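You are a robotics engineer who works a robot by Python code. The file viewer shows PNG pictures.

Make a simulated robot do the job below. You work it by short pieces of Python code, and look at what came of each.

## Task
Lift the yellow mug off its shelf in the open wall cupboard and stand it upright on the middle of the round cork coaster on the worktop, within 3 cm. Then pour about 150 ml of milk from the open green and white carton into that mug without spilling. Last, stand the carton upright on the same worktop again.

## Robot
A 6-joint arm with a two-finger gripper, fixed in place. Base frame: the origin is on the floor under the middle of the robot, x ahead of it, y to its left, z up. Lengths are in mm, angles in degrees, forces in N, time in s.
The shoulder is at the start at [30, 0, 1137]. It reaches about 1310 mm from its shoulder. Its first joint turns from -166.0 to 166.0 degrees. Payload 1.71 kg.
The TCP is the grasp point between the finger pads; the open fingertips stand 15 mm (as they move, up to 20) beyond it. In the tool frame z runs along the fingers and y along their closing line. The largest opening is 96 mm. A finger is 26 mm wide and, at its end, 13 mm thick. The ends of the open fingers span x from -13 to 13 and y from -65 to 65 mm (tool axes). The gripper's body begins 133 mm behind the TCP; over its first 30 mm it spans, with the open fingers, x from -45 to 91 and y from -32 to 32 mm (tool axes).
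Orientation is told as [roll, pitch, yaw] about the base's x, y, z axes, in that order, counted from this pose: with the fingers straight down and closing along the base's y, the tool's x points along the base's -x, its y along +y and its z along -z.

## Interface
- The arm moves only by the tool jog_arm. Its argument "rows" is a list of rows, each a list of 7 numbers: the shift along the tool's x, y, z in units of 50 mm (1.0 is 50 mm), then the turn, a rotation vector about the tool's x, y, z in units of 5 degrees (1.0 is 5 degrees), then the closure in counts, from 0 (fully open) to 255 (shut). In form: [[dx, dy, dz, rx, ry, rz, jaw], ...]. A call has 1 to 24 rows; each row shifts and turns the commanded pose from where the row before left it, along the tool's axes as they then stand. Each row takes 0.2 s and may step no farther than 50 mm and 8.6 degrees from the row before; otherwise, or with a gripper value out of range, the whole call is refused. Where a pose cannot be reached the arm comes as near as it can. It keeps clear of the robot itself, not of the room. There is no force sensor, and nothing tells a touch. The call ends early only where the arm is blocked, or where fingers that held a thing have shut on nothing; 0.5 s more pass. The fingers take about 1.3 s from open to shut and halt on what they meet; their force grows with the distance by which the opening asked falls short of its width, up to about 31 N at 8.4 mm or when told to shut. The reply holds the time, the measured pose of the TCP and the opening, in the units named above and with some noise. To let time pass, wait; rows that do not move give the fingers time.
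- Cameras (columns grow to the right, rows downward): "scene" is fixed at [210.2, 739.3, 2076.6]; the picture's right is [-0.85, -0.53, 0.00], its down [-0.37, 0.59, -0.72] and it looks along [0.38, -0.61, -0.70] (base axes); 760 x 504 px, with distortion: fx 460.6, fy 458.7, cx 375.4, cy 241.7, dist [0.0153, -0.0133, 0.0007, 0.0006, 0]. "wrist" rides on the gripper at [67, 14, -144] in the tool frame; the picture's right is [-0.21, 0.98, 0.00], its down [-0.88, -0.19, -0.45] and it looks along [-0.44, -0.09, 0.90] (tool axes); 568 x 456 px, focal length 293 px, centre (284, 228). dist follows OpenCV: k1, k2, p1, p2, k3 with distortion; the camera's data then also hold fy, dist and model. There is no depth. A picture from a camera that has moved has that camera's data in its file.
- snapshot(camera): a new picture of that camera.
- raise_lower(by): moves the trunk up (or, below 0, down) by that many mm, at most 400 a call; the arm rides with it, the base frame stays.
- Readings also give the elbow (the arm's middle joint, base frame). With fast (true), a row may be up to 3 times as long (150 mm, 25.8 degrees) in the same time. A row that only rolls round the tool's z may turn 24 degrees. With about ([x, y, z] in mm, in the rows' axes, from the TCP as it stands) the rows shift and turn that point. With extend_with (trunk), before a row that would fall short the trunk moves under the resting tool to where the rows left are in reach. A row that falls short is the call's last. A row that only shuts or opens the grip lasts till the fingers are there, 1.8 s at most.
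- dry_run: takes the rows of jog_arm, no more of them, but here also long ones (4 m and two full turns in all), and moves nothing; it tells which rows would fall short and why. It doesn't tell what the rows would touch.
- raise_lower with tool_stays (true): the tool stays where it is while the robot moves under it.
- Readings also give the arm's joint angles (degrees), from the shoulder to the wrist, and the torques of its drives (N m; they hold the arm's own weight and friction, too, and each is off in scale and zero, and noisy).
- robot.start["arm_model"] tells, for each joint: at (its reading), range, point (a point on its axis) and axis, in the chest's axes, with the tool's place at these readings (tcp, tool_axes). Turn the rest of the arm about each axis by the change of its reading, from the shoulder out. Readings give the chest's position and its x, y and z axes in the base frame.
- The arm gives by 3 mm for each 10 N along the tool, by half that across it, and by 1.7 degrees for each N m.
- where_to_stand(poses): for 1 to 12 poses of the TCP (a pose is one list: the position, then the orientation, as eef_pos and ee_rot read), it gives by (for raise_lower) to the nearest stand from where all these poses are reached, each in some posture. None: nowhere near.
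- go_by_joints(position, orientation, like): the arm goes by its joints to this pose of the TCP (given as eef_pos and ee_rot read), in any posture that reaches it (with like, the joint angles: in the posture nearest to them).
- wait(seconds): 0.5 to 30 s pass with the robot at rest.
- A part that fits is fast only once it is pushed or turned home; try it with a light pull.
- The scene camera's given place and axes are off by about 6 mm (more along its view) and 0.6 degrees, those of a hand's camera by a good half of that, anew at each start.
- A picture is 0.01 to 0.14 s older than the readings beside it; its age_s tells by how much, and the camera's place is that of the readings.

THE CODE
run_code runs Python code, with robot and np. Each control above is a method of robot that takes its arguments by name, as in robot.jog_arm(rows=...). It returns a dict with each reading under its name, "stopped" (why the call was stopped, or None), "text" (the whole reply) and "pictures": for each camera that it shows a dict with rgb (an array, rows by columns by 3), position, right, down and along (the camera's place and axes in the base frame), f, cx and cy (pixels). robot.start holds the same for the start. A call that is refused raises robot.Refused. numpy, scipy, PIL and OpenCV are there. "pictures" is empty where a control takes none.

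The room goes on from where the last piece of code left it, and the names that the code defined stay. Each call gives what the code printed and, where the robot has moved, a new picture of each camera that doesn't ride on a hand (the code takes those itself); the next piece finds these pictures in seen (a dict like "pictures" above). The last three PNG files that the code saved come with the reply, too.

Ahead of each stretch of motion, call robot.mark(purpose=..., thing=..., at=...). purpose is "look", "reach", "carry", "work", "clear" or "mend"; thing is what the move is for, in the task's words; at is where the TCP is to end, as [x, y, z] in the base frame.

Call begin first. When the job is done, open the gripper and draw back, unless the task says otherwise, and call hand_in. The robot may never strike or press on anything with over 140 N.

Request:
begin()

```text
The code runs in /workdir/runs/start0.
time: 0.0
eef_pos: [490.1, 145.0, 1681.7]
ee_rot: [0.0, 0.1, 0.1]
width: 95.9
joint angles: [-18.7, 1.0, 0.0, 48.4, -0.2, 89.2, 18.7]
joint torques: [-0.47, -14.19, 0.38, -15.26, 0.22, -0.21, -0.34]
elbow: [36.4, 1.2, 1633.1]
trunk travel left (down, up): [-304.0, 86.0]
chest position: [17.5, 1.1, 1136.2]
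chest axes: [[0.9999, 0.0004, -0.0156], [-0.0004, 1.0, 0.0], [0.0156, 0.0, 0.9999]]
at 0 s; pictures: scene
```

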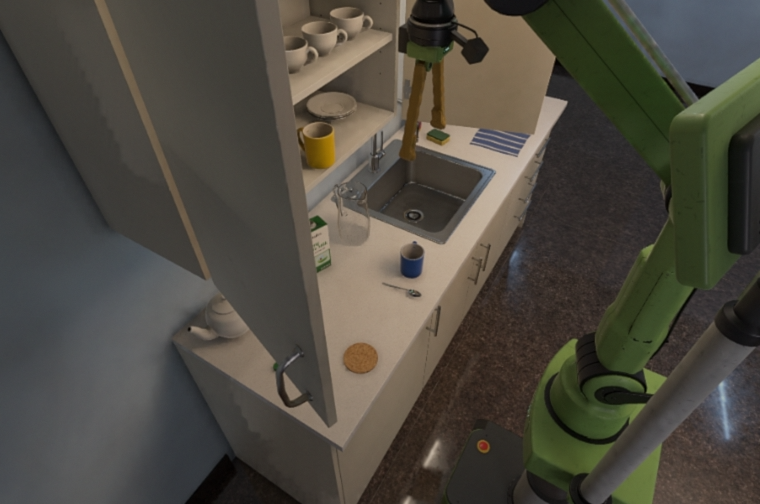

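```python
from PIL import Image
import cv2, json
s=robot.start
for k,v in s.items():
    if k!='pictures': print(k, v)
print(s['pictures'].keys())
def save(p,name,scale=1):
    im=Image.fromarray(p['rgb'])
    if scale!=1: im=im.resize((int(im.width*scale),int(im.height*scale)),Image.LANCZOS)
    im.save(name)
a=robot.snapshot(camera='scene'); sc0=a['pictures']['scene']
print({k:v for k,v in sc0.items() if k!='rgb'})
b=robot.snapshot(camera='wrist'); w0=b['pictures']['wrist']
print({k:v for k,v in w0.items() if k!='rgb'})
save(sc0,'sc0.png',2); save(w0,'w0.png',2)
```

```text
stopped None
text time: 0.0
eef_pos: [490.1, 145.0, 1681.7]
ee_rot: [0.0, 0.1, 0.1]
width: 95.9
joint angles: [-18.7, 1.0, 0.0, 48.4, -0.2, 89.2, 18.7]
joint torques: [-0.47, -14.19, 0.38, -15.26, 0.22, -0.21, -0.34]
elbow: [36.4, 1.2, 1633.1]
trunk travel left (down, up): [-304.0, 86.0]
chest position: [17.5, 1.1, 1136.2]
chest axes: [[0.9999, 0.0004, -0.0156], [-0.0004, 1.0, 0.0], [0.0156, 0.0, 0.9999]]
time 0.0
eef_pos [490.1, 145.0, 1681.7]
ee_rot [0.0, 0.1, 0.1]
width 95.9
joint angles [-18.7, 1.0, 0.0, 48.4, -0.2, 89.2, 18.7]
joint torques [-0.47, -14.19, 0.38, -15.26, 0.22, -0.21, -0.34]
elbow [36.4, 1.2, 1633.1]
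trunk travel left (down, up) [-304.0, 86.0]
chest position [17.5, 1.1, 1136.2]
chest axes [[0.9999, 0.0004, -0.0156], [-0.0004, 1.0, 0.0], [0.0156, 0.0, 0.9999]]
arm_model {'at': [-18.68, 1.01, 0.0, 48.41, -0.22, 89.2, 18.65], 'range': [[-164.0, 164.0], [-52.0, 84.0], [0.0, 0.0], [28.0, 167.0], [-164.0, 164.0], [-115.0, 115.0], [-172.0, 172.0]], 'point': [[15.0, 0.0, -177.4], [12.3, 0.0, 0.6], [12.4, 0.8, 150.4], [12.8, 2.8, 499.8], [334.5, 113.1, 810.8], [429.2, 145.2, 812.2], [431.2, 145.2, 747.3]], 'axis': [[0.0156, 0.0, -0.9999], [0.0, 0.0, 0.0], [0.0, 0.0, 0.0], [0.0, 0.0, 0.0], [0.9472, 0.3203, 0.0148], [-0.3202, 0.9473, -0.0089], [0.0301, 0.0008, -0.9996]], 'slides': [False, False, False, False, False, False, False], 'tcp': [436.8, 145.4, 560.3], 'tool_axes': [[-0.9996, -0.0005, -0.0301], [-0.0006, 1.0, 0.0008], [0.0301, 0.0008, -0.9996]]}
dict_keys(['scene', 'wrist'])
{'position': array([ 210.2,  739.3, 2076.6]), 'right': array([-0.8505, -0.526 ,  0.    ]), 'down': array([-0.3672,  0.5937, -0.7161]), 'along': array([ 0.3766, -0.609 , -0.698 ]), 'f': 460.6, 'cx': 375.4, 'cy': 241.7, 'fy': 458.7, 'dist': array([ 0.0153, -0.0133,  0.0007,  0.0006,  0.    ]), 'model': 'radial', 'age_s': 0.079}
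{'position': array([ 422.8,  159.6, 1824.2]), 'right': array([0.2056, 0.9786, 0.001 ]), 'down': array([ 0.877 , -0.1846,  0.4436]), 'along': array([ 0.4344, -0.0903, -0.8962]), 'f': 293.3, 'cx': 284.0, 'cy': 228.0, 'age_s': 0.04}
at 0 s; pictures: sc0.png, w0.png
```

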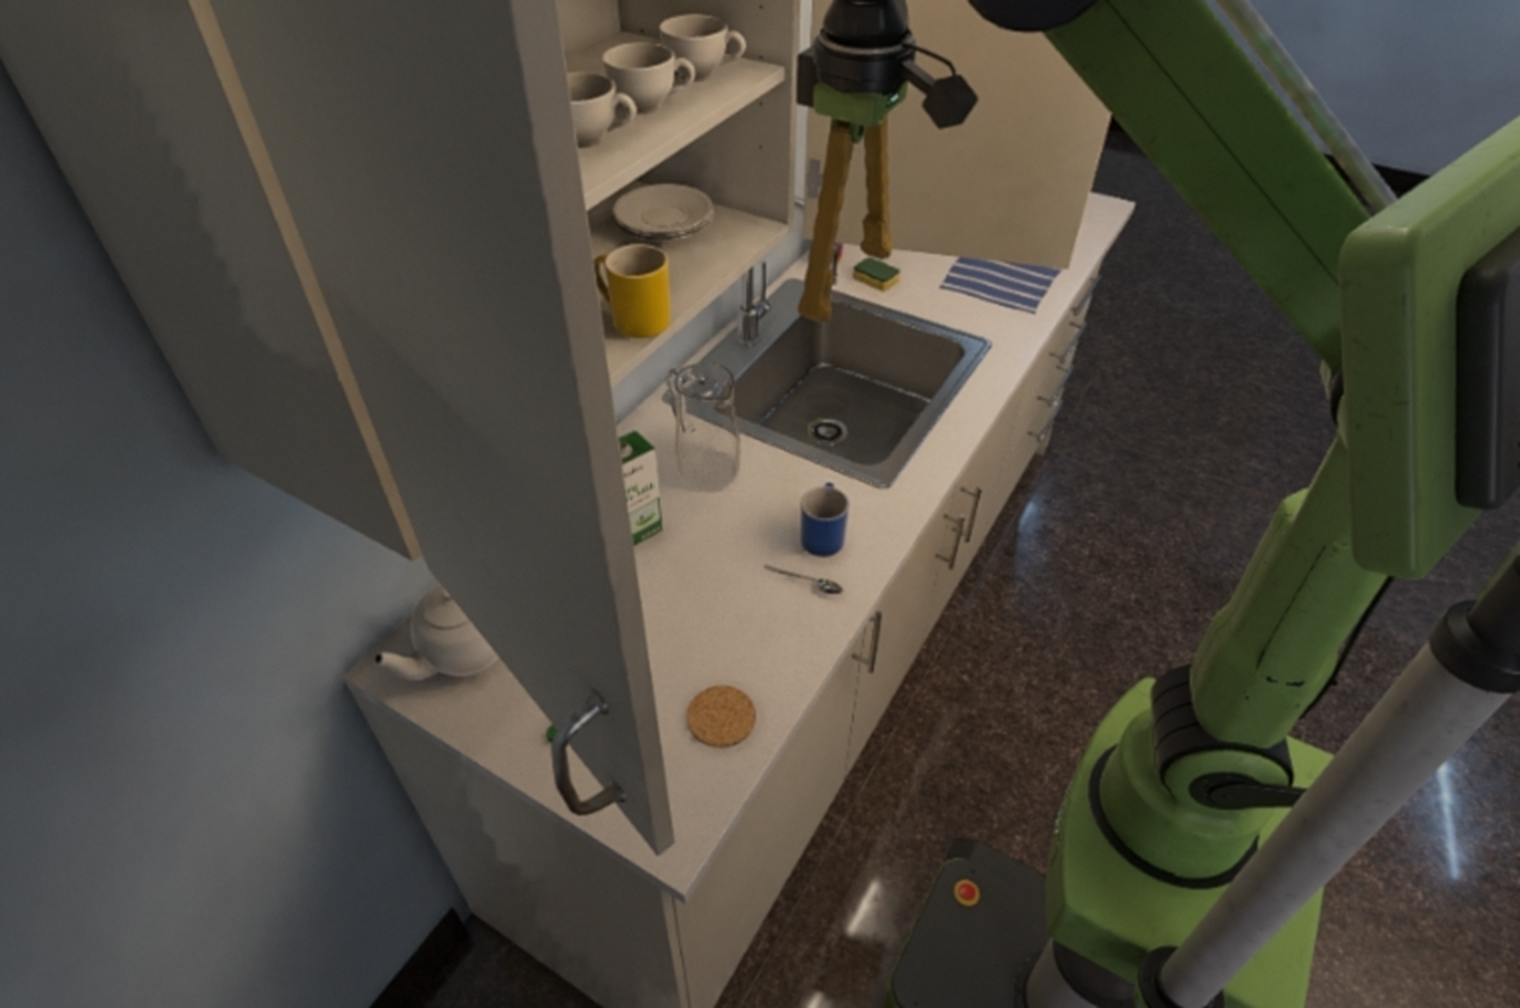

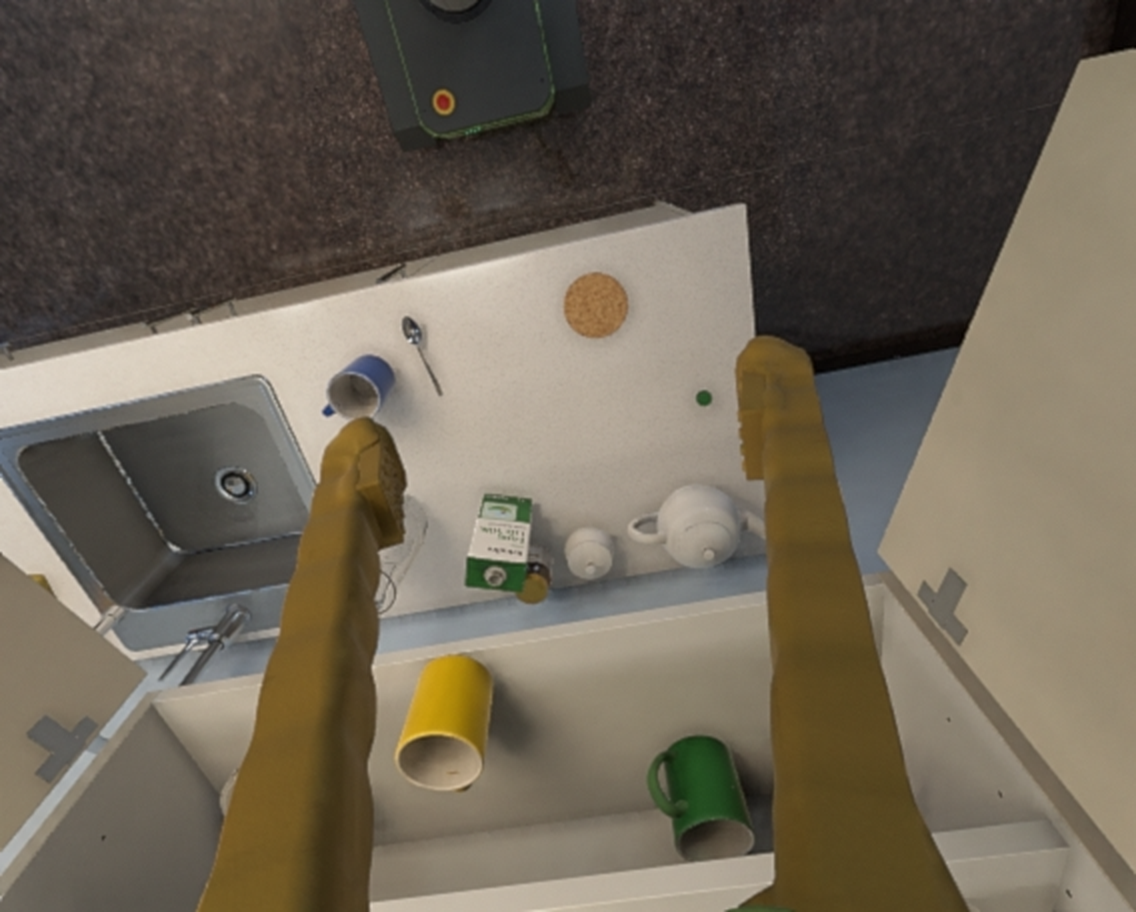

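```python
from scipy.spatial.transform import Rotation as Rot, Slerp
from scipy.optimize import least_squares
from PIL import ImageDraw
def ray(p,u,v):
    K=np.array([[p['f'],0,p['cx']],[0,p.get('fy',p['f']),p['cy']],[0,0,1]],float)
    d=np.array(p.get('dist',np.zeros(5)),float)
    xy=cv2.undistortPoints(np.array([[[u,v]]],float),K,d)[0,0]
    r=np.array(p['right'])*xy[0]+np.array(p['down'])*xy[1]+np.array(p['along'])
    return np.array(p['position'],float), r/np.linalg.norm(r)
def proj(p,X):
    X=np.atleast_2d(np.array(X,float))
    D=X-np.array(p['position'])
    c=np.stack([D@np.array(p['right']),D@np.array(p['down']),D@np.array(p['along'])],1)
    K=np.array([[p['f'],0,p['cx']],[0,p.get('fy',p['f']),p['cy']],[0,0,1]],float)
    d=np.array(p.get('dist',np.zeros(5)),float)
    uv,_=cv2.projectPoints(c,np.zeros(3),np.zeros(3),K,d)
    return uv[:,0,:]
def onz(p,u,v,z):
    o,r=ray(p,u,v); return o+r*(z-o[2])/r[2]
def tri(*obs):
    A=np.zeros((3,3));b=np.zeros(3);rs=[]
    for p,u,v in obs:
        o,r=ray(p,u,v);M=np.eye(3)-np.outer(r,r);A+=M;b+=M@o;rs.append((o,M))
    X=np.linalg.solve(A,b)
    return X.round(1),[round(float(np.linalg.norm(M@(X-o))),1) for o,M in rs]
def crop(p,box,name,scale=8,pts=None,lines=None,step=10,gamma=1.0):
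    rgb=p['rgb']
    if gamma!=1: rgb=(255*(rgb/255.)**gamma).astype(np.uint8)
    im=Image.fromarray(rgb).crop(box)
    im=im.resize((int(im.width*scale),int(im.height*scale)),Image.BICUBIC)
    d=ImageDraw.Draw(im)
    f=lambda u,v:((u-box[0]+0.5)*scale,(v-box[1]+0.5)*scale)
    for u in range((box[0]//step+1)*step,box[2],step):
        x,_=f(u,0); d.line([(x,0),(x,8)],fill=(255,0,0)); d.text((x-8,9),str(u),fill=(255,255,0))
    for v in range((box[1]//step+1)*step,box[3],step):
        _,y=f(0,v); d.line([(0,y),(8,y)],fill=(255,0,0)); d.text((10,y-5),str(v),fill=(255,255,0))
    if pts is not None:
        for u,v in pts:
            x,y=f(u,v); d.ellipse([x-2,y-2,x+2,y+2],fill=(255,0,0))
    if lines is not None:
        for L in lines:
            d.line([f(u,v) for u,v in L],fill=(255,0,255),width=1)
    im.save(name)
def avg(cam,n=5):
    ps=[robot.snapshot(camera=cam)['pictures'][cam] for _ in range(n)]
    p=dict(ps[0]); p['rgb']=np.mean([q['rgb'] for q in ps],0).round().astype(np.uint8)
    for k in ['position','right','down','along']: p[k]=np.mean([q[k] for q in ps],0)
    return p
sc0=avg('scene'); w0=avg('wrist')
crop(sc0,(280,100,380,190),'a.png',10)
crop(w0,(180,230,320,410),'b.png',6)
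crop(sc0,(290,190,440,390),'c.png',5)
```

```text
at 0 s; pictures: a.png, b.png, c.png
```

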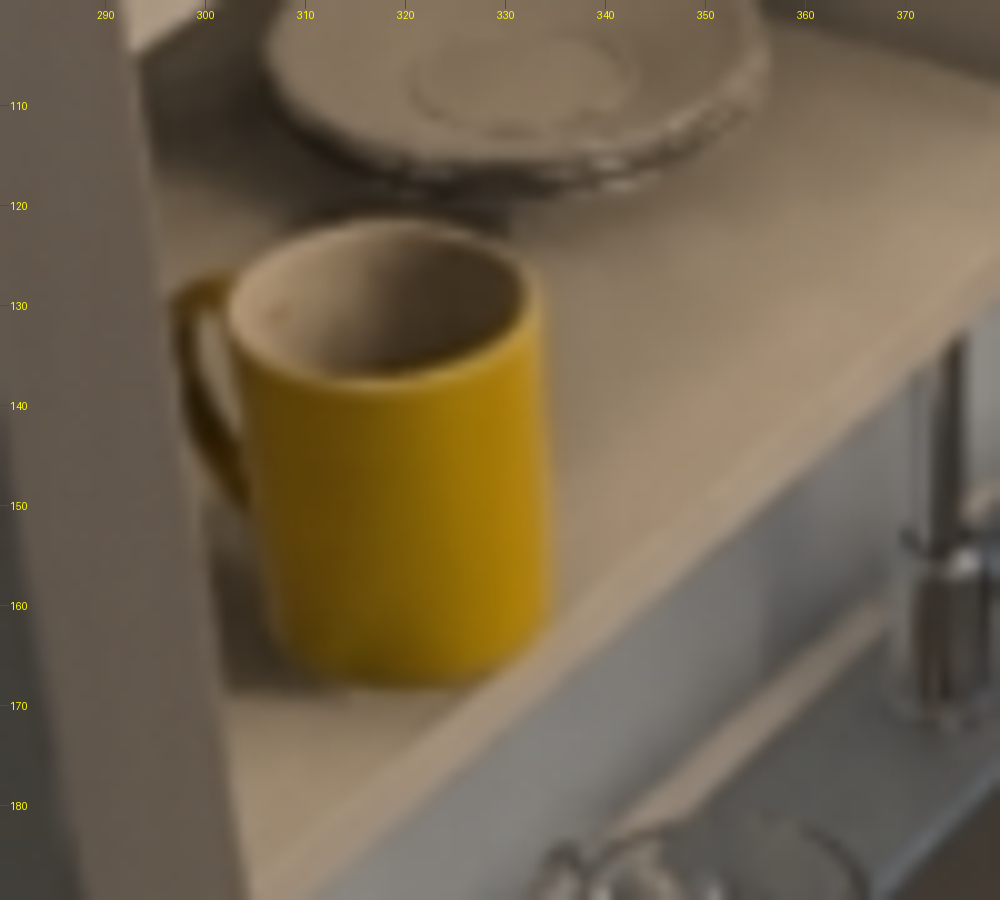

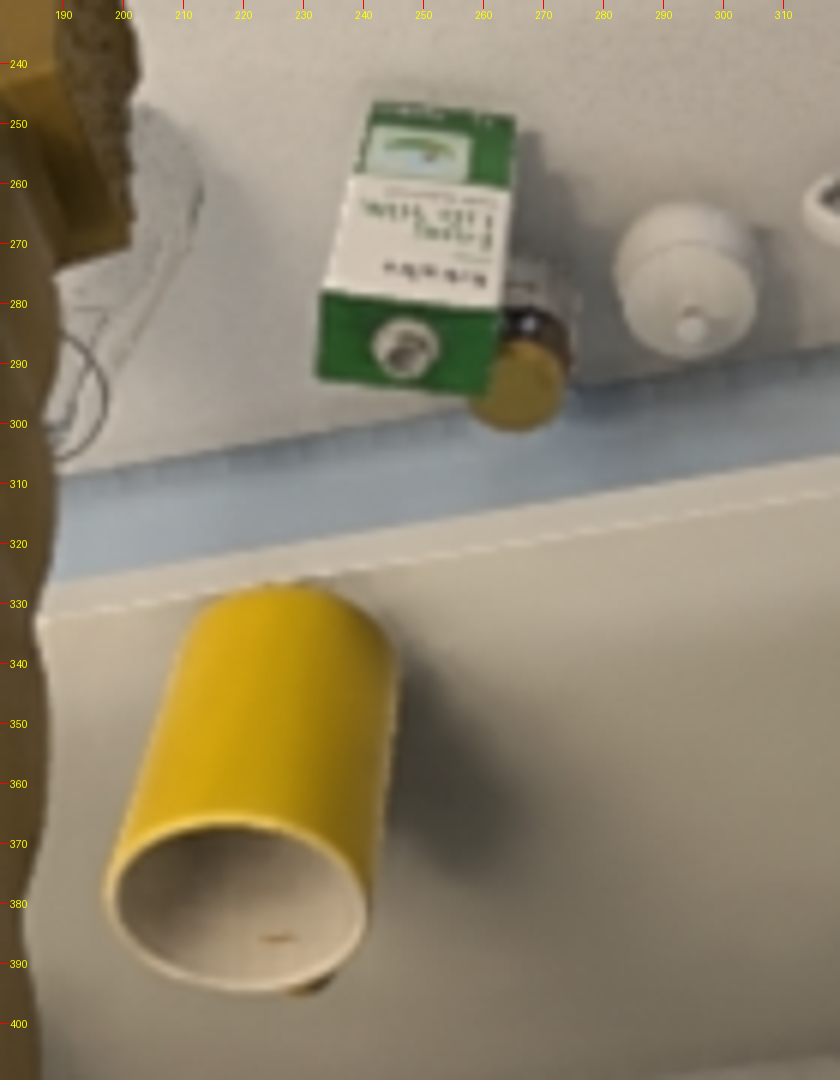

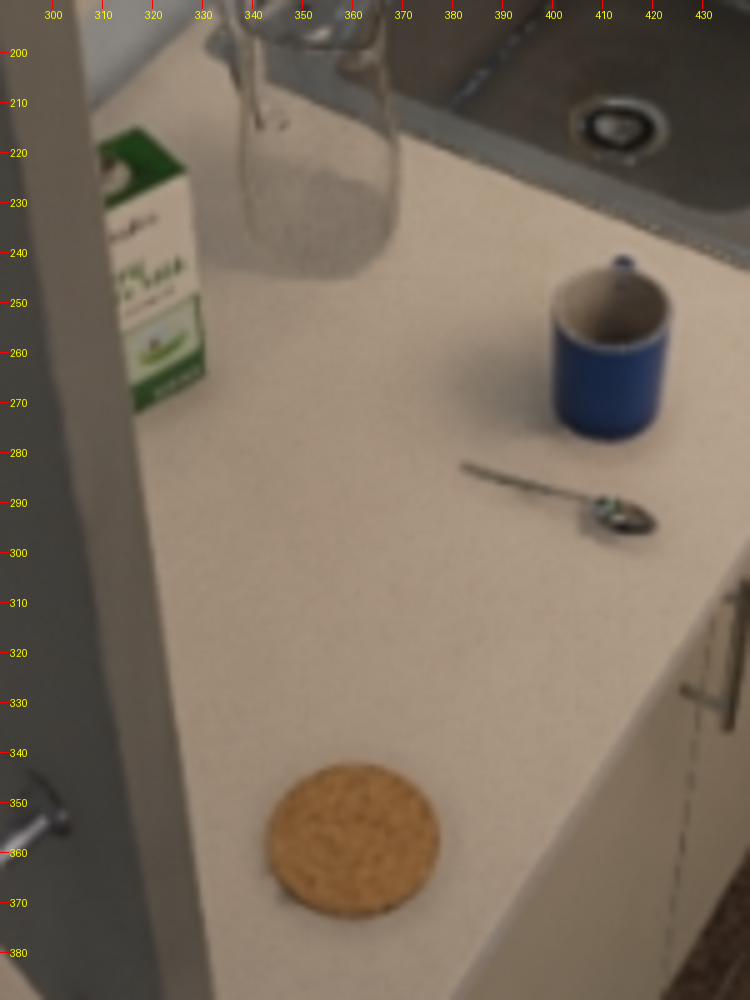

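```python
print('coaster',tri((sc0,360.2,357.3),(w0,297.7,152)))
print('mug rim',tri((sc0,317.6,129.8),(w0,218.7,380)))
print('blue rim',tri((sc0,411.6,251.2),(w0,176.5,197)))
print('spoon tip',tri((sc0,381.5,282.5),(w0,220,197)))
print('worktop corner',tri((sc0,342,447),(w0,372.5,101.5)))
print('carton top front -y',tri((sc0,327,223.7),(w0,233,277.5)))
print('carton top back -y',tri((sc0,317,214.7),(w0,232,292.5)))
print('carton bottom front -y',tri((sc0,330.7,264.7),(w0,241.5,246)))
print('drain',tri((sc0,413.2,215.3),(w0,117.7,242)))
print('cap',tri((sc0,277,367),(w0,351.7,198.7)))
print('shelf corner -y',tri((sc0,393.5,112),(w0,77,350)))
crop(w0,(220,235,285,310),'a.png',14,step=5)
crop(w0,(260,90,390,220),'b.png',8)
crop(sc0,(260,0,580,180),'c.png',4,step=20,gamma=0.7)
```

```text
coaster (array([615.5, 162.9, 932.4]), [1.5, 1.5])
mug rim (array([ 871.3,  -55.1, 1471.1]), [1.1, 1.1])
blue rim (array([ 652.6, -203.8, 1023.8]), [3.9, 3.9])
spoon tip (array([ 707.9, -109.6,  929. ]), [3.4, 3.4])
worktop corner (array([520. , 394. , 928.7]), [0.2, 0.2])
carton top front -y (array([ 903. ,  -95.3, 1106.7]), [2.3, 2.3])
carton top back -y (array([ 957.1, -114.7, 1105.3]), [2.1, 2.1])
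carton bottom front -y (array([903.3, -94.1, 918.1]), [2.3, 2.3])
drain (array([ 860.6, -629.5,  767. ]), [3.4, 3.4])
cap (array([800.6, 307.1, 924.1]), [0.4, 0.4])
shelf corner -y (array([ 833.8, -376.7, 1380.9]), [2.9, 2.9])
at 0 s; pictures: a.png, b.png, c.png
```

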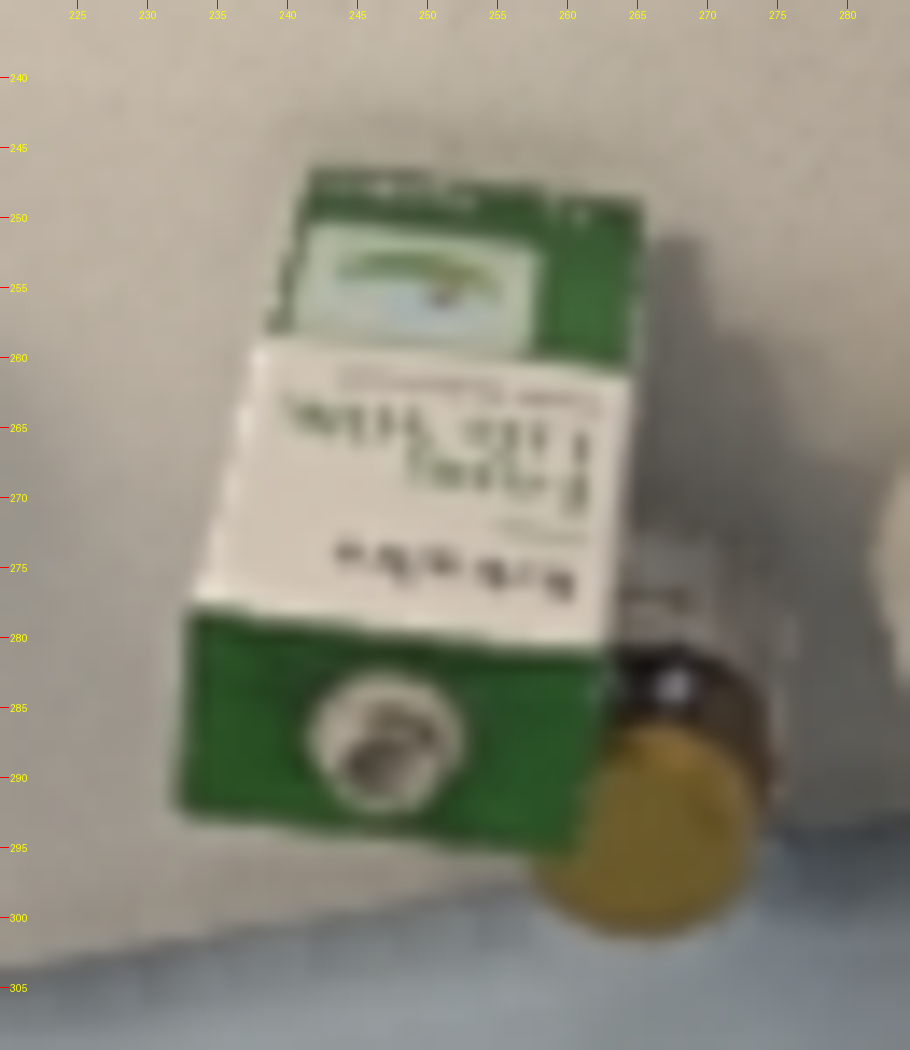

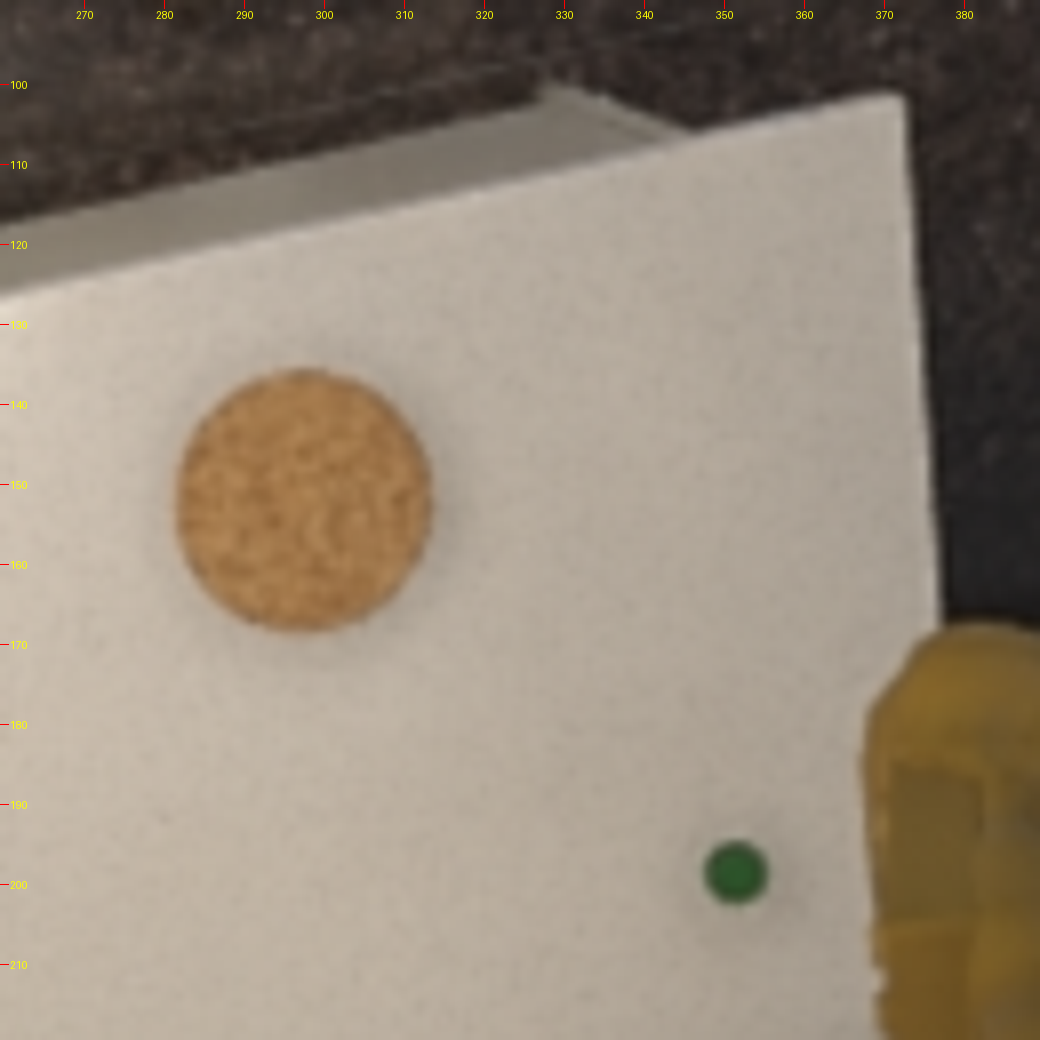

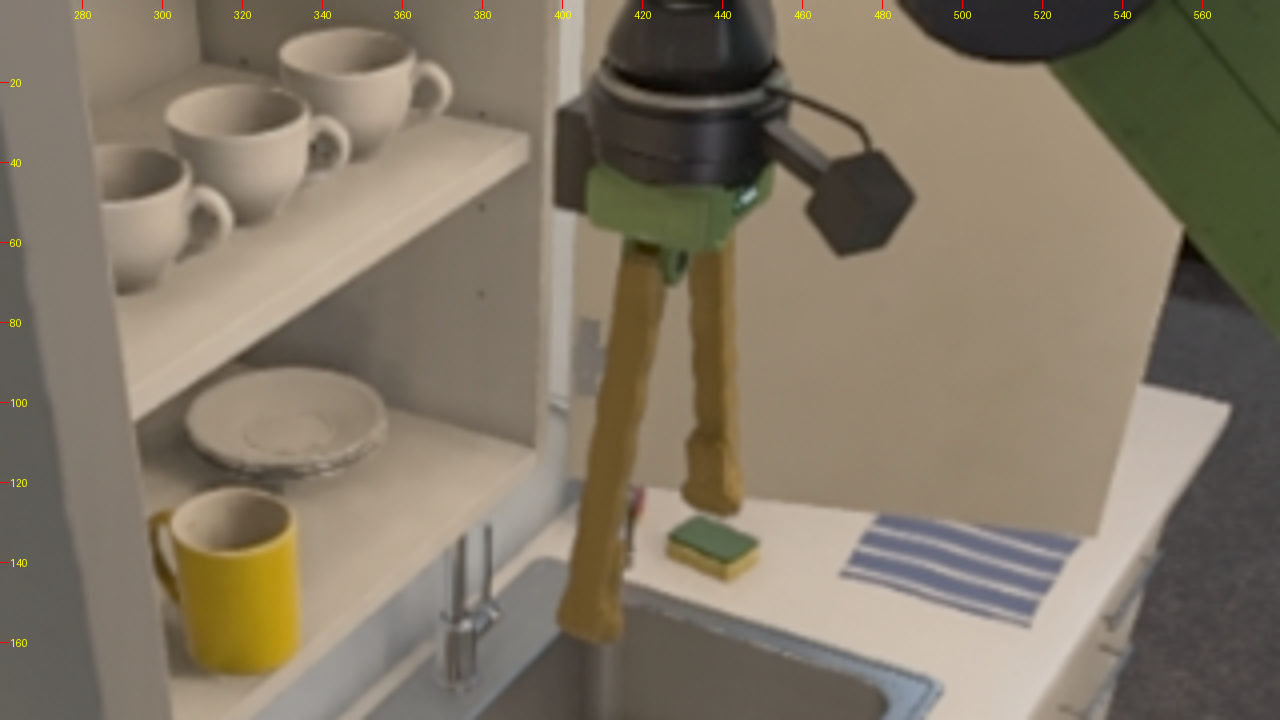

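```python
np.set_printoptions(precision=1,suppress=True)
zt=1107
for n,(u,v) in dict(fl=(232.8,277.6),fr=(262.7,281),br=(261,295.5),bl=(231.7,292.8)).items(): print('carton top',n,onz(w0,u,v,zt))
print('spout',onz(w0,247,286.8,zt),onz(w0,246.5,289,zt+14))
for n,(u,v) in dict(fl=(241.5,246.2),fr=(265.4,248.7)).items(): print('carton bot',n,onz(w0,u,v,920))
print('jar lid',[onz(w0,265.3,294,z) for z in (1000,1020,1040)], onz(w0,268,273,920))
print('sugar',onz(w0,294.5,284,1020),onz(w0,294,274,960))
print('teapot',onz(w0,354,277,1060))
print('wall/worktop', onz(w0,220,304,920),onz(w0,310,288,920))
print('front edge', onz(w0,260,126.6,922),onz(w0,372,101,922),onz(w0,0,183,922))
print('shelf edge', onz(w0,186,333,1378),onz(w0,319,311,1378),onz(w0,77,350,1378),onz(w0,442,291,1378))
print('shelf edge sc', onz(sc0,393.5,112,1378),onz(sc0,310,183,1378))
print('door +y', onz(w0,439,275,1360),onz(w0,540,30,1360),onz(sc0,330,427,1360),onz(sc0,337,423,1360), tri((w0,540,30),(sc0,337,423)))
print('door -y', onz(sc0,534,134,1360),onz(sc0,401,120,1360))
print('jug',onz(sc0,354,233,922))
print('coaster', onz(w0,281.5,152,928),onz(w0,313.7,152,928))
# upper shelf front edge at x~ 840
for u,v in [(391,33),(391,40),(293,104)]:
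    o,r=ray(sc0,u,v); print('upper shelf',o+r*(845-o[0])/r[0])
# mug rim fit
def rimfit(obs,x0):
    def res(x):
        out=[]
        for p,pts in obs:
            for u,v in pts:
                P=onz(p,u,v,x[2]); out.append(np.hypot(*(P[:2]-x[:2]))-x[3])
        return out
    r=least_squares(res,x0); return r.x,r.fun
print(rimfit([(sc0,[(301.8,130.5),(333.5,128.5),(319,121),(316,139)]),(w0,[(196.3,378),(241.2,382),(216,364.5),(222,395),(203,389.5),(234,370)])],[871,-55,1471,38]))
t=np.linspace(0,2*np.pi,60)
def circ(c,r): return np.stack([c[0]+r*np.cos(t),c[1]+r*np.sin(t),c[2]+0*t],1)
crop(sc0,(280,100,380,190),'a.png',10,lines=[proj(sc0,circ([871,-55,z],38)) for z in (1471,1378,1368)])
crop(w0,(180,310,270,410),'b.png',10,lines=[proj(w0,circ([871,-55,z],38)) for z in (1471,1378,1368)])
```

```text
carton top fl [ 900.3  -95.7 1107. ]
carton top fr [ 930.7  -11.5 1107. ]
carton top br [ 982.8  -29.6 1107. ]
carton top bl [ 954.2 -114.9 1107. ]
spout [ 941.8  -63.1 1107. ] [ 939.2  -62.4 1121. ]
carton bot fl [900.5 -93.9 920. ]
carton bot fr [928.  -13.3 920. ]
jar lid [array([1063. ,  -41.4, 1000. ]), array([1047.5,  -36.5, 1020. ]), array([1031.9,  -31.6, 1040. ])] [1031.7  -28.2  920. ]
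sugar [1026.6   69.9 1020. ] [1028.1   69.8  960. ]
teapot [1008.6  264.1 1060. ]
wall/worktop [1136.4 -247.3  920. ] [1132.4  113.2  920. ]
front edge [521.1  68.  922. ] [519.3 394.5 922. ] [ 517. -784.  922.]
shelf edge [ 833.9 -132.8 1378. ] [ 832.3  144.7 1378. ] [ 832.5 -377.6 1378. ] [ 831.7  381.  1378. ]
shelf edge sc [ 840.3 -384.6 1378. ] [ 837.4   36.2 1378. ]
door +y [ 807.6  383.2 1360. ] [ 431.3  504.8 1360. ] [ 437.1  508.2 1360. ] [ 431.5  497.2 1360. ] (array([ 430.3,  499.5, 1366.6]), [0.9, 0.9])
door -y [ 440.8 -516.1 1360. ] [ 812.1 -382.8 1360. ]
jug [ 923.9 -265.8  922. ]
coaster [604.8 114.6 928. ] [624.9 209.8 928. ]
upper shelf [ 845.  -366.1 1616.9]
upper shelf [ 845.  -367.  1598.3]
upper shelf [ 845.    50.6 1596.4]
(array([ 868.5,  -53.1, 1473.5,   40.8]), array([-0.2, -2.2,  3.7,  0.9, -0.4, -0.9,  1.5, -1. , -1.1, -0.2]))
at 0 s; pictures: a.png, b.png
```

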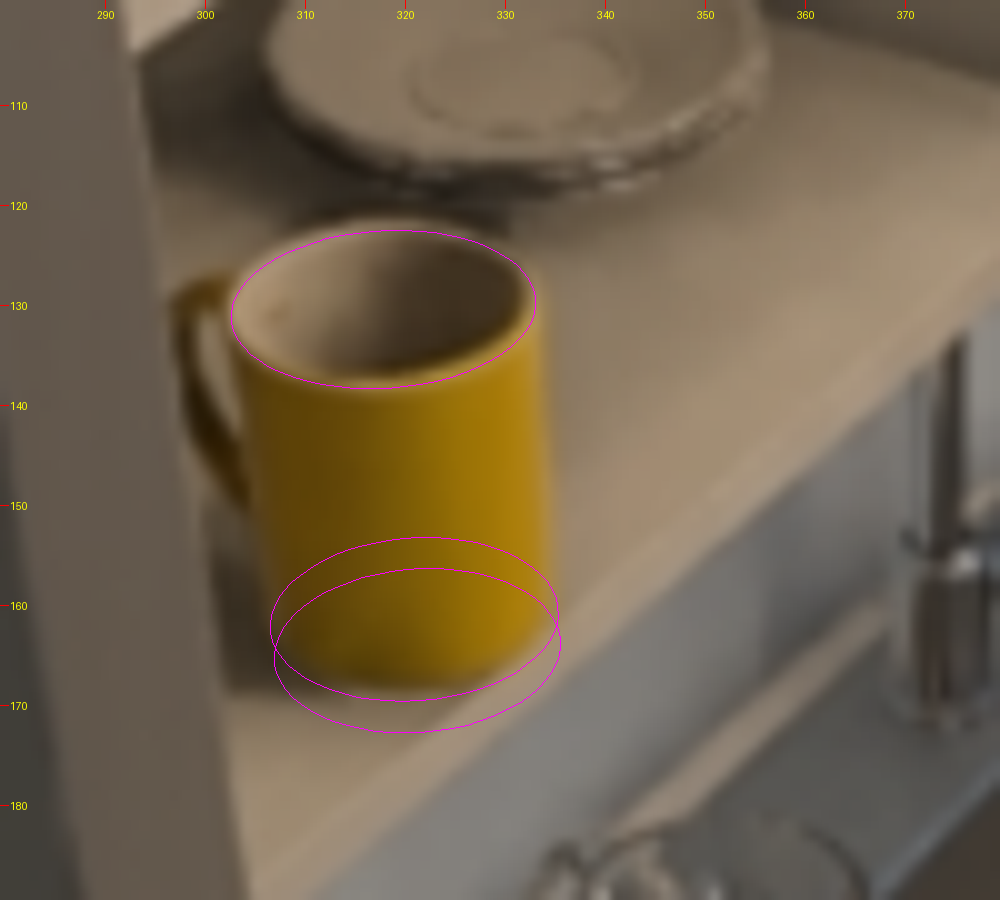

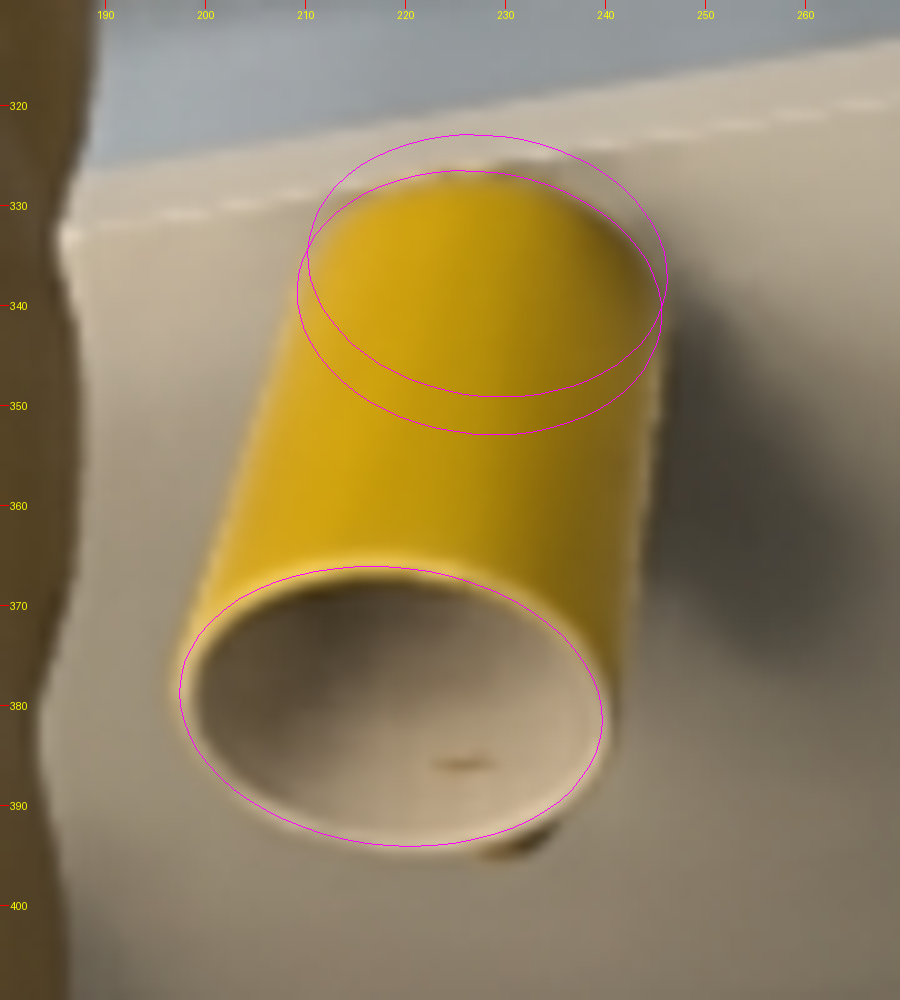

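```python
R0=np.diag([-1.,1,-1])
def Rof(e): return Rot.from_euler('xyz',e,degrees=True).as_matrix()@R0
def eof(R): return Rot.from_matrix(R@R0.T).as_euler('xyz',degrees=True)
crop(w0,(140,195,230,330),'a.png',8,gamma=0.6)
crop(w0,(350,155,440,290),'b.png',8,gamma=0.6)
crop(sc0,(385,40,465,170),'c.png',8,gamma=0.7)
```

```text
at 0 s; pictures: a.png, b.png, c.png
```

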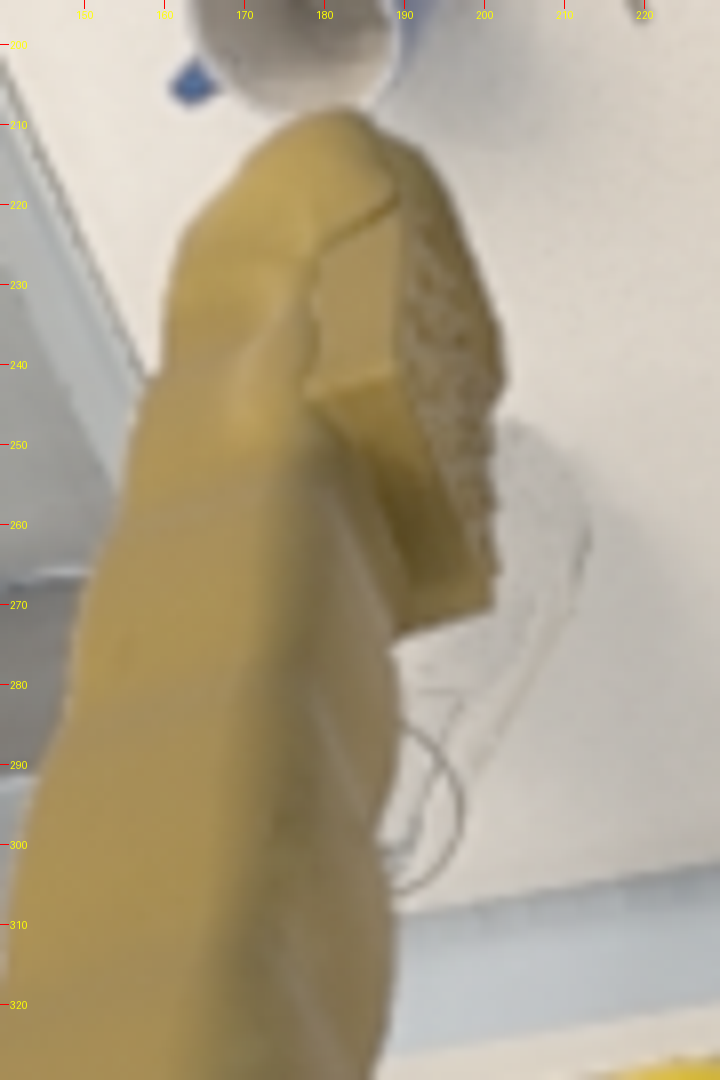

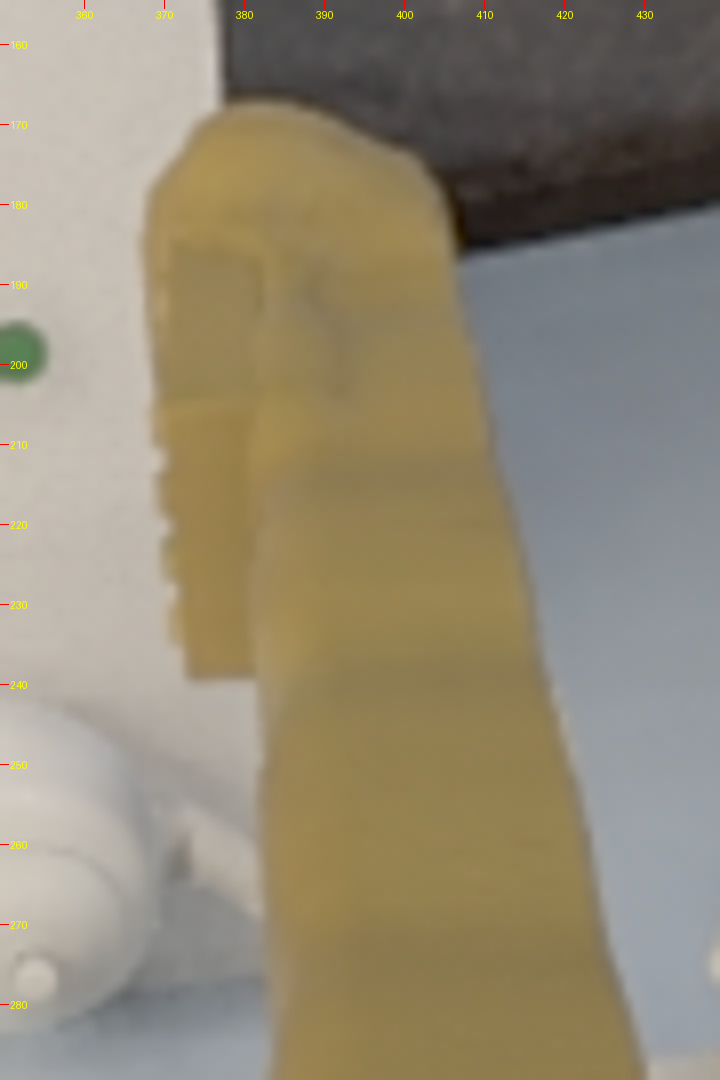

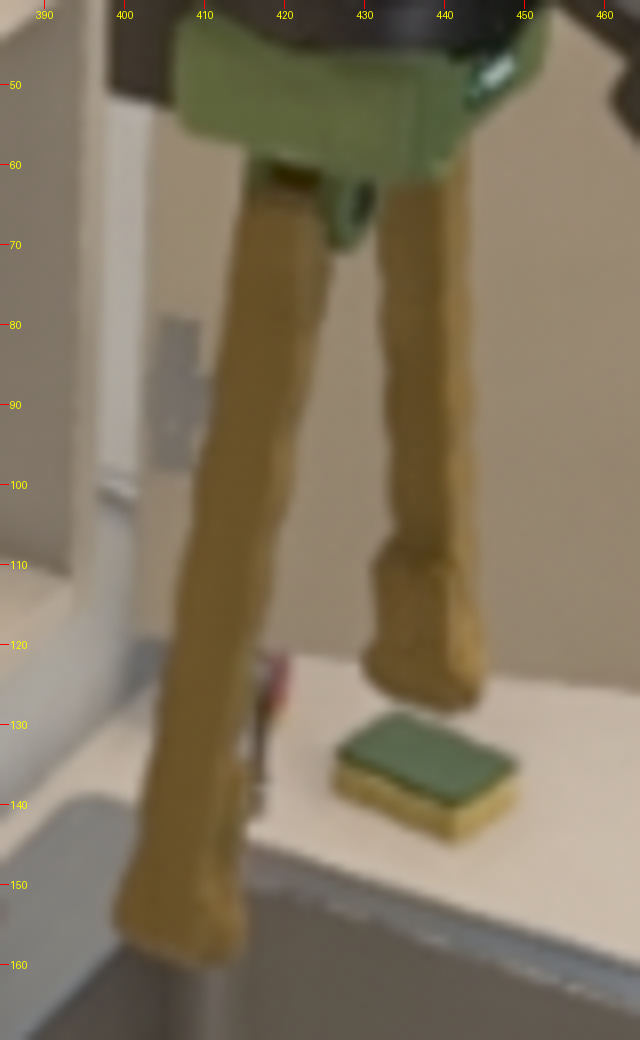

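```python
P0=np.array(s['eef_pos']);Rs=Rof(s['ee_rot'])
def tool_on_x(u,v,x):
    o,r=ray(w0,u,v);o=Rs.T@(o-P0);r=Rs.T@r
    return o+r*(x-o[0])/r[0]
for hw in (8,9,10,11):
  print(hw)
  for n,(u,v,x) in dict(Lrear_top=(188.8,241,hw),Lrear_bot=(201,270,-hw),Lfront_top=(189.5,219,hw),Rrear_top=(369.5,205,hw),Rrear_bot=(372.8,239.3,-hw),Rfront_top=(370.5,185,hw)).items(): print(n,tool_on_x(u,v,x))
for n,(u,v,x) in dict(Ltip=(186,210,10),Rtip=(372,172,10),Lin1=(188,280,-8),Lin2=(188,320,-8),Lin3=(186,400,-8),Lin4=(184,450,-8),Rin1=(382,260,-8),Rin2=(385,340,-8),Rin3=(387,420,-8)).items(): print(n,tool_on_x(u,v,x))
print(Rs.T@(w0['position']-P0))
```

```text
8
Lrear_top [  8.  -46.2 -14.4]
Lrear_bot [ -8.  -44.6 -17.3]
Lfront_top [  8.  -55.   15.9]
Rrear_top [  8.   43.8 -12.9]
Rrear_bot [ -8.   42.8 -17.8]
Rfront_top [ 8.  51.  12.7]
9
Lrear_top [  9.  -45.2 -16.5]
Lrear_bot [ -9.  -45.4 -15.7]
Lfront_top [  9.  -53.8  13.2]
Rrear_top [  9.   43.3 -15.1]
Rrear_bot [ -9.   43.2 -16.2]
Rfront_top [ 9.  50.4 10.1]
10
Lrear_top [ 10.  -44.1 -18.7]
Lrear_bot [-10.  -46.1 -14. ]
Lfront_top [ 10.  -52.6  10.5]
Rrear_top [ 10.   42.8 -17.3]
Rrear_bot [-10.   43.5 -14.5]
Rfront_top [10.  49.8  7.5]
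11
Lrear_top [ 11.  -43.1 -20.8]
Lrear_bot [-11.  -46.9 -12.4]
Lfront_top [ 11.  -51.5   7.9]
Rrear_top [ 11.   42.3 -19.4]
Rrear_bot [-11.   43.9 -12.9]
Rfront_top [11.  49.2  4.9]
Ltip [ 10.  -60.   27.4]
Rtip [10.  56.1 28.1]
Lin1 [ -8.  -49.4 -24.5]
Lin2 [ -8.  -40.5 -53.5]
Lin3 [ -8.  -30.5 -87.9]
Lin4 [  -8.   -26.8 -101.3]
Rin1 [ -8.   41.8 -36. ]
Rin2 [ -8.   30.4 -77.3]
Rin3 [  -8.    23.8 -100.3]
[  67.5   14.7 -142.4]
at 0 s; pictures: none, as the robot has not moved
```

```python
def Rtool(yaw,pitch,cam_up=False):
    y,p=np.radians([yaw,pitch])
    z=np.array([np.cos(y)*np.cos(p),np.sin(y)*np.cos(p),-np.sin(p)])
    x=np.array([np.cos(y)*np.sin(p),np.sin(y)*np.sin(p),np.cos(p)])
    if not cam_up: x=-x
    return np.stack([x,np.cross(z,x),z],1)
def rows_from(P,R,poses):
    rows=[]
    for p,r,j in poses:
        d=R.T@(np.array(p)-P)/50; rv=np.degrees(Rot.from_matrix(R.T@r).as_rotvec())/5
        rows.append([float(x) for x in (*d,*rv,j)]); P=np.array(p,float);R=r
    return rows
from math import comb
def bez(ctrl,u):
    n=len(ctrl)-1; u=np.atleast_1d(u)[:,None]
    return sum(comb(n,i)*u**i*(1-u)**(n-i)*np.array(c,float) for i,c in enumerate(ctrl))
def ease(n,a=0.3,b=0.3):
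    tt=np.linspace(0,1,1001); v=np.minimum(1,np.minimum(tt/a,(1-tt)/b)); v=np.sin(v*np.pi/2)
    S=np.cumsum(v);S=(S-S[0])/(S[-1]-S[0]); return np.interp(np.arange(1,n+1)/n,tt,S)
def path(ctrl,Ra,Rb,n,jaw,rspan=(0,1),a=0.3,b=0.3):
    uu=np.linspace(0,1,400);B=bez(ctrl,uu);L=np.r_[0,np.cumsum(np.linalg.norm(np.diff(B,axis=0),axis=1)+1e-9)];L/=L[-1]
    S=ease(n,a,b); Pp=bez(ctrl,np.interp(S,L,uu)); sl=Slerp([0,1],Rot.from_matrix([Ra,Rb]))
    f=np.clip((S-rspan[0])/(rspan[1]-rspan[0]),0,1)
    return [(Pp[i],sl(f[i]).as_matrix(),jaw) for i in range(n)]
def stats(rows):
    r=np.array(rows); return len(r),round(float(np.linalg.norm(r[:,:3],axis=1).max()*50),1),round(float(np.linalg.norm(r[:,3:6],axis=1).max()*5),1)
def pose6(p,R): return [float(x) for x in (*p,*eof(R))]
uC=np.array([np.cos(np.radians(70)),np.sin(np.radians(70)),0])
Rc=Rtool(70,35,True)
Rp=Rot.from_rotvec(-uC*np.radians(85)).as_matrix()@Rc
print(Rot.from_rotvec(-uC*np.radians(85)).apply([0,0,1]))
poses=[pose6([866,-55,1432],Rtool(-4,20)),pose6([612,160,982],Rtool(40,20)),pose6([938,-72,1065],Rc),pose6([690,136,1055],Rp),pose6([690,136,1100],Rc)]
for p in poses: print(np.array(p), robot.where_to_stand(poses=[p]))
print(robot.where_to_stand(poses=poses))
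crop(sc0,(320,170,390,255),'a.png',11,gamma=0.8)
crop(w0,(130,230,230,330),'b.png',9)
```

```text
[-0.9  0.3  0.1]
[ 866.  -55. 1432.    0.  -70.   -4.] {'stopped': None, 'text': 'by: 0.0', 'by': 0.0, 'pictures': {}}
[612. 160. 982.   0. -70.  40.] {'stopped': None, 'text': 'by: -100.0', 'by': -100.0, 'pictures': {}}
[ 938.  -72. 1065.    0.   55. -110.] {'stopped': None, 'text': 'by: 0.0', 'by': 0.0, 'pictures': {}}
[ 690.   136.  1055.    87.1    4.1  -55.1] {'stopped': None, 'text': 'by: -100.0', 'by': -100.0, 'pictures': {}}
[ 690.  136. 1100.    0.   55. -110.] {'stopped': None, 'text': 'by: 0.0', 'by': 0.0, 'pictures': {}}
{'stopped': None, 'text': 'by: -100.0', 'by': -100.0, 'pictures': {}}
at 0 s; pictures: scene, a.png, b.png
```

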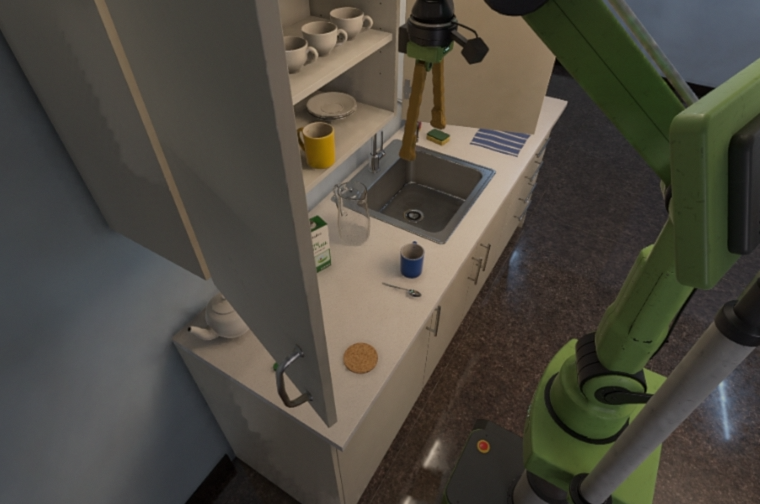

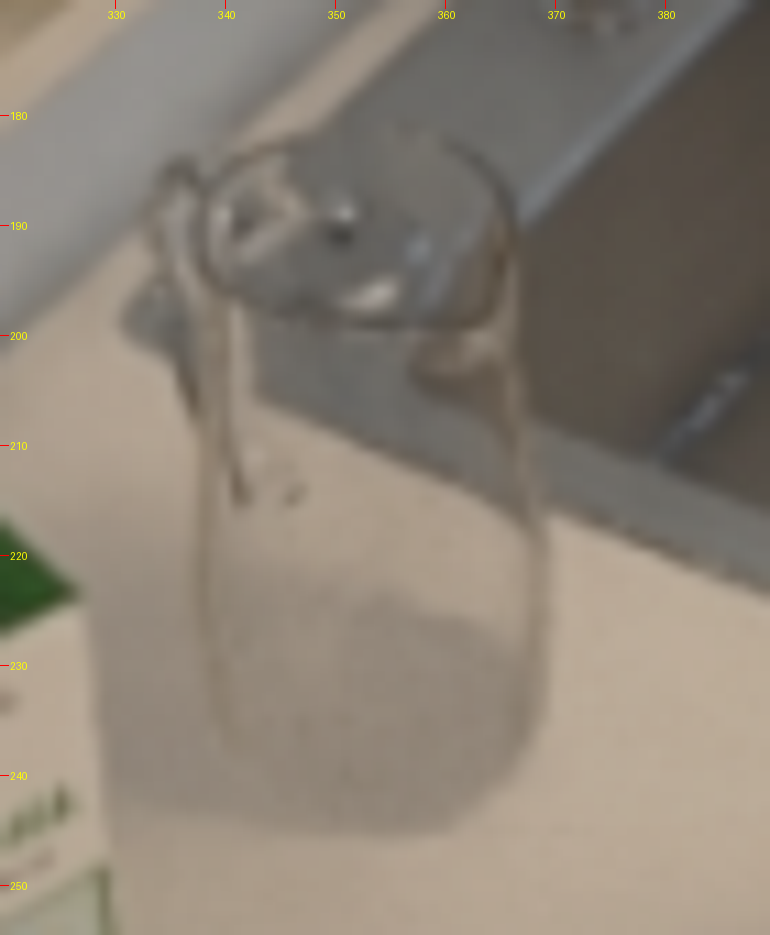

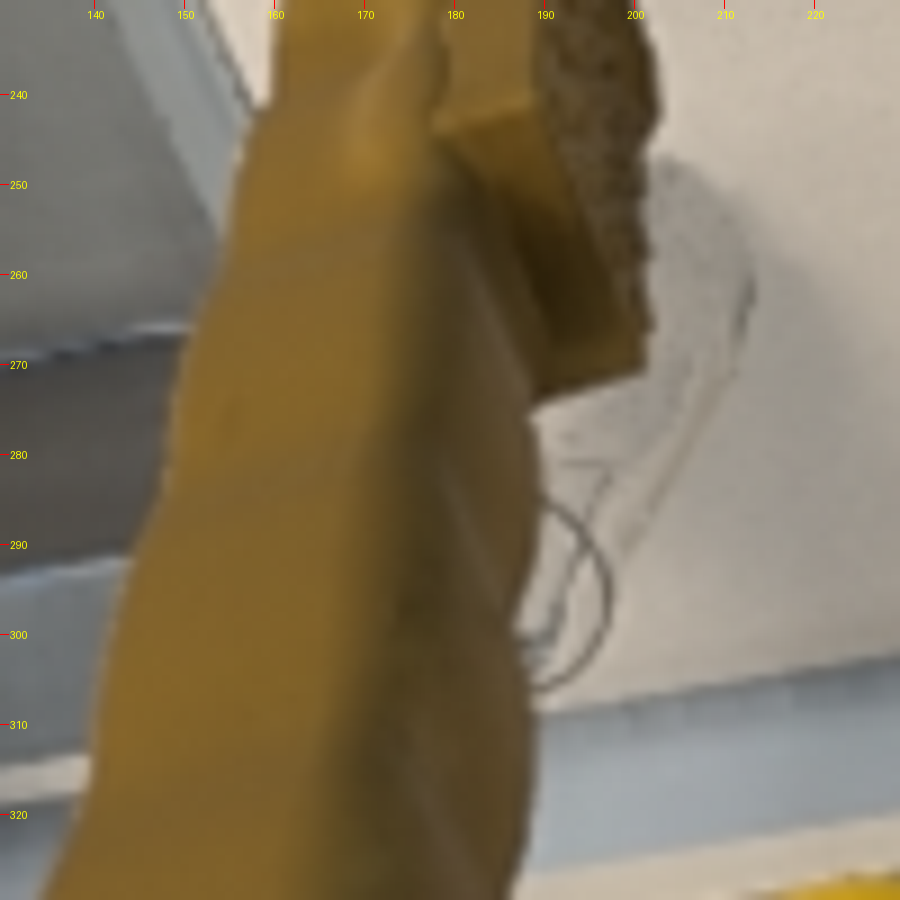

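```python
robot.mark(purpose="reach",thing="yellow mug",at=[866,-55,1432])
r=robot.raise_lower(by=-180); print(r['text'])
w1=avg('wrist',3); save(w1,'w1.png',2)
Pc=np.array(r['eef_pos']);Rc_=Rof(r['ee_rot'])
Rm=Rtool(-4,20)
ps=path([Pc,[560,-10,1450],[650,-42,1434],[775,-48.5,1434]],Rc_,Rm,14,0,rspan=(0,0.95))
rows=rows_from(Pc,Rc_,ps);print(stats(rows))
print(robot.dry_run(rows=rows)['text'])
```

```text
time: 2.8
eef_pos: [490.7, 145.0, 1501.3]
ee_rot: [0.0, 0.1, 0.1]
width: 95.9
joint angles: [-18.5, 1.3, 0.0, 48.4, -0.2, 89.2, 18.4]
joint torques: [0.16, -14.58, 0.5, -15.19, 0.28, -0.28, -0.39]
elbow: [41.3, 3.6, 1455.2]
trunk travel left (down, up): [-124.0, 266.0]
chest position: [15.2, 0.8, 956.2]
chest axes: [[0.9999, 0.0, -0.0156], [0.0, 1.0, -0.0001], [0.0156, 0.0001, 0.9999]]
(14, 34.3, 6.8)
every row is in reach
at 3 s; pictures: scene, w1.png
```

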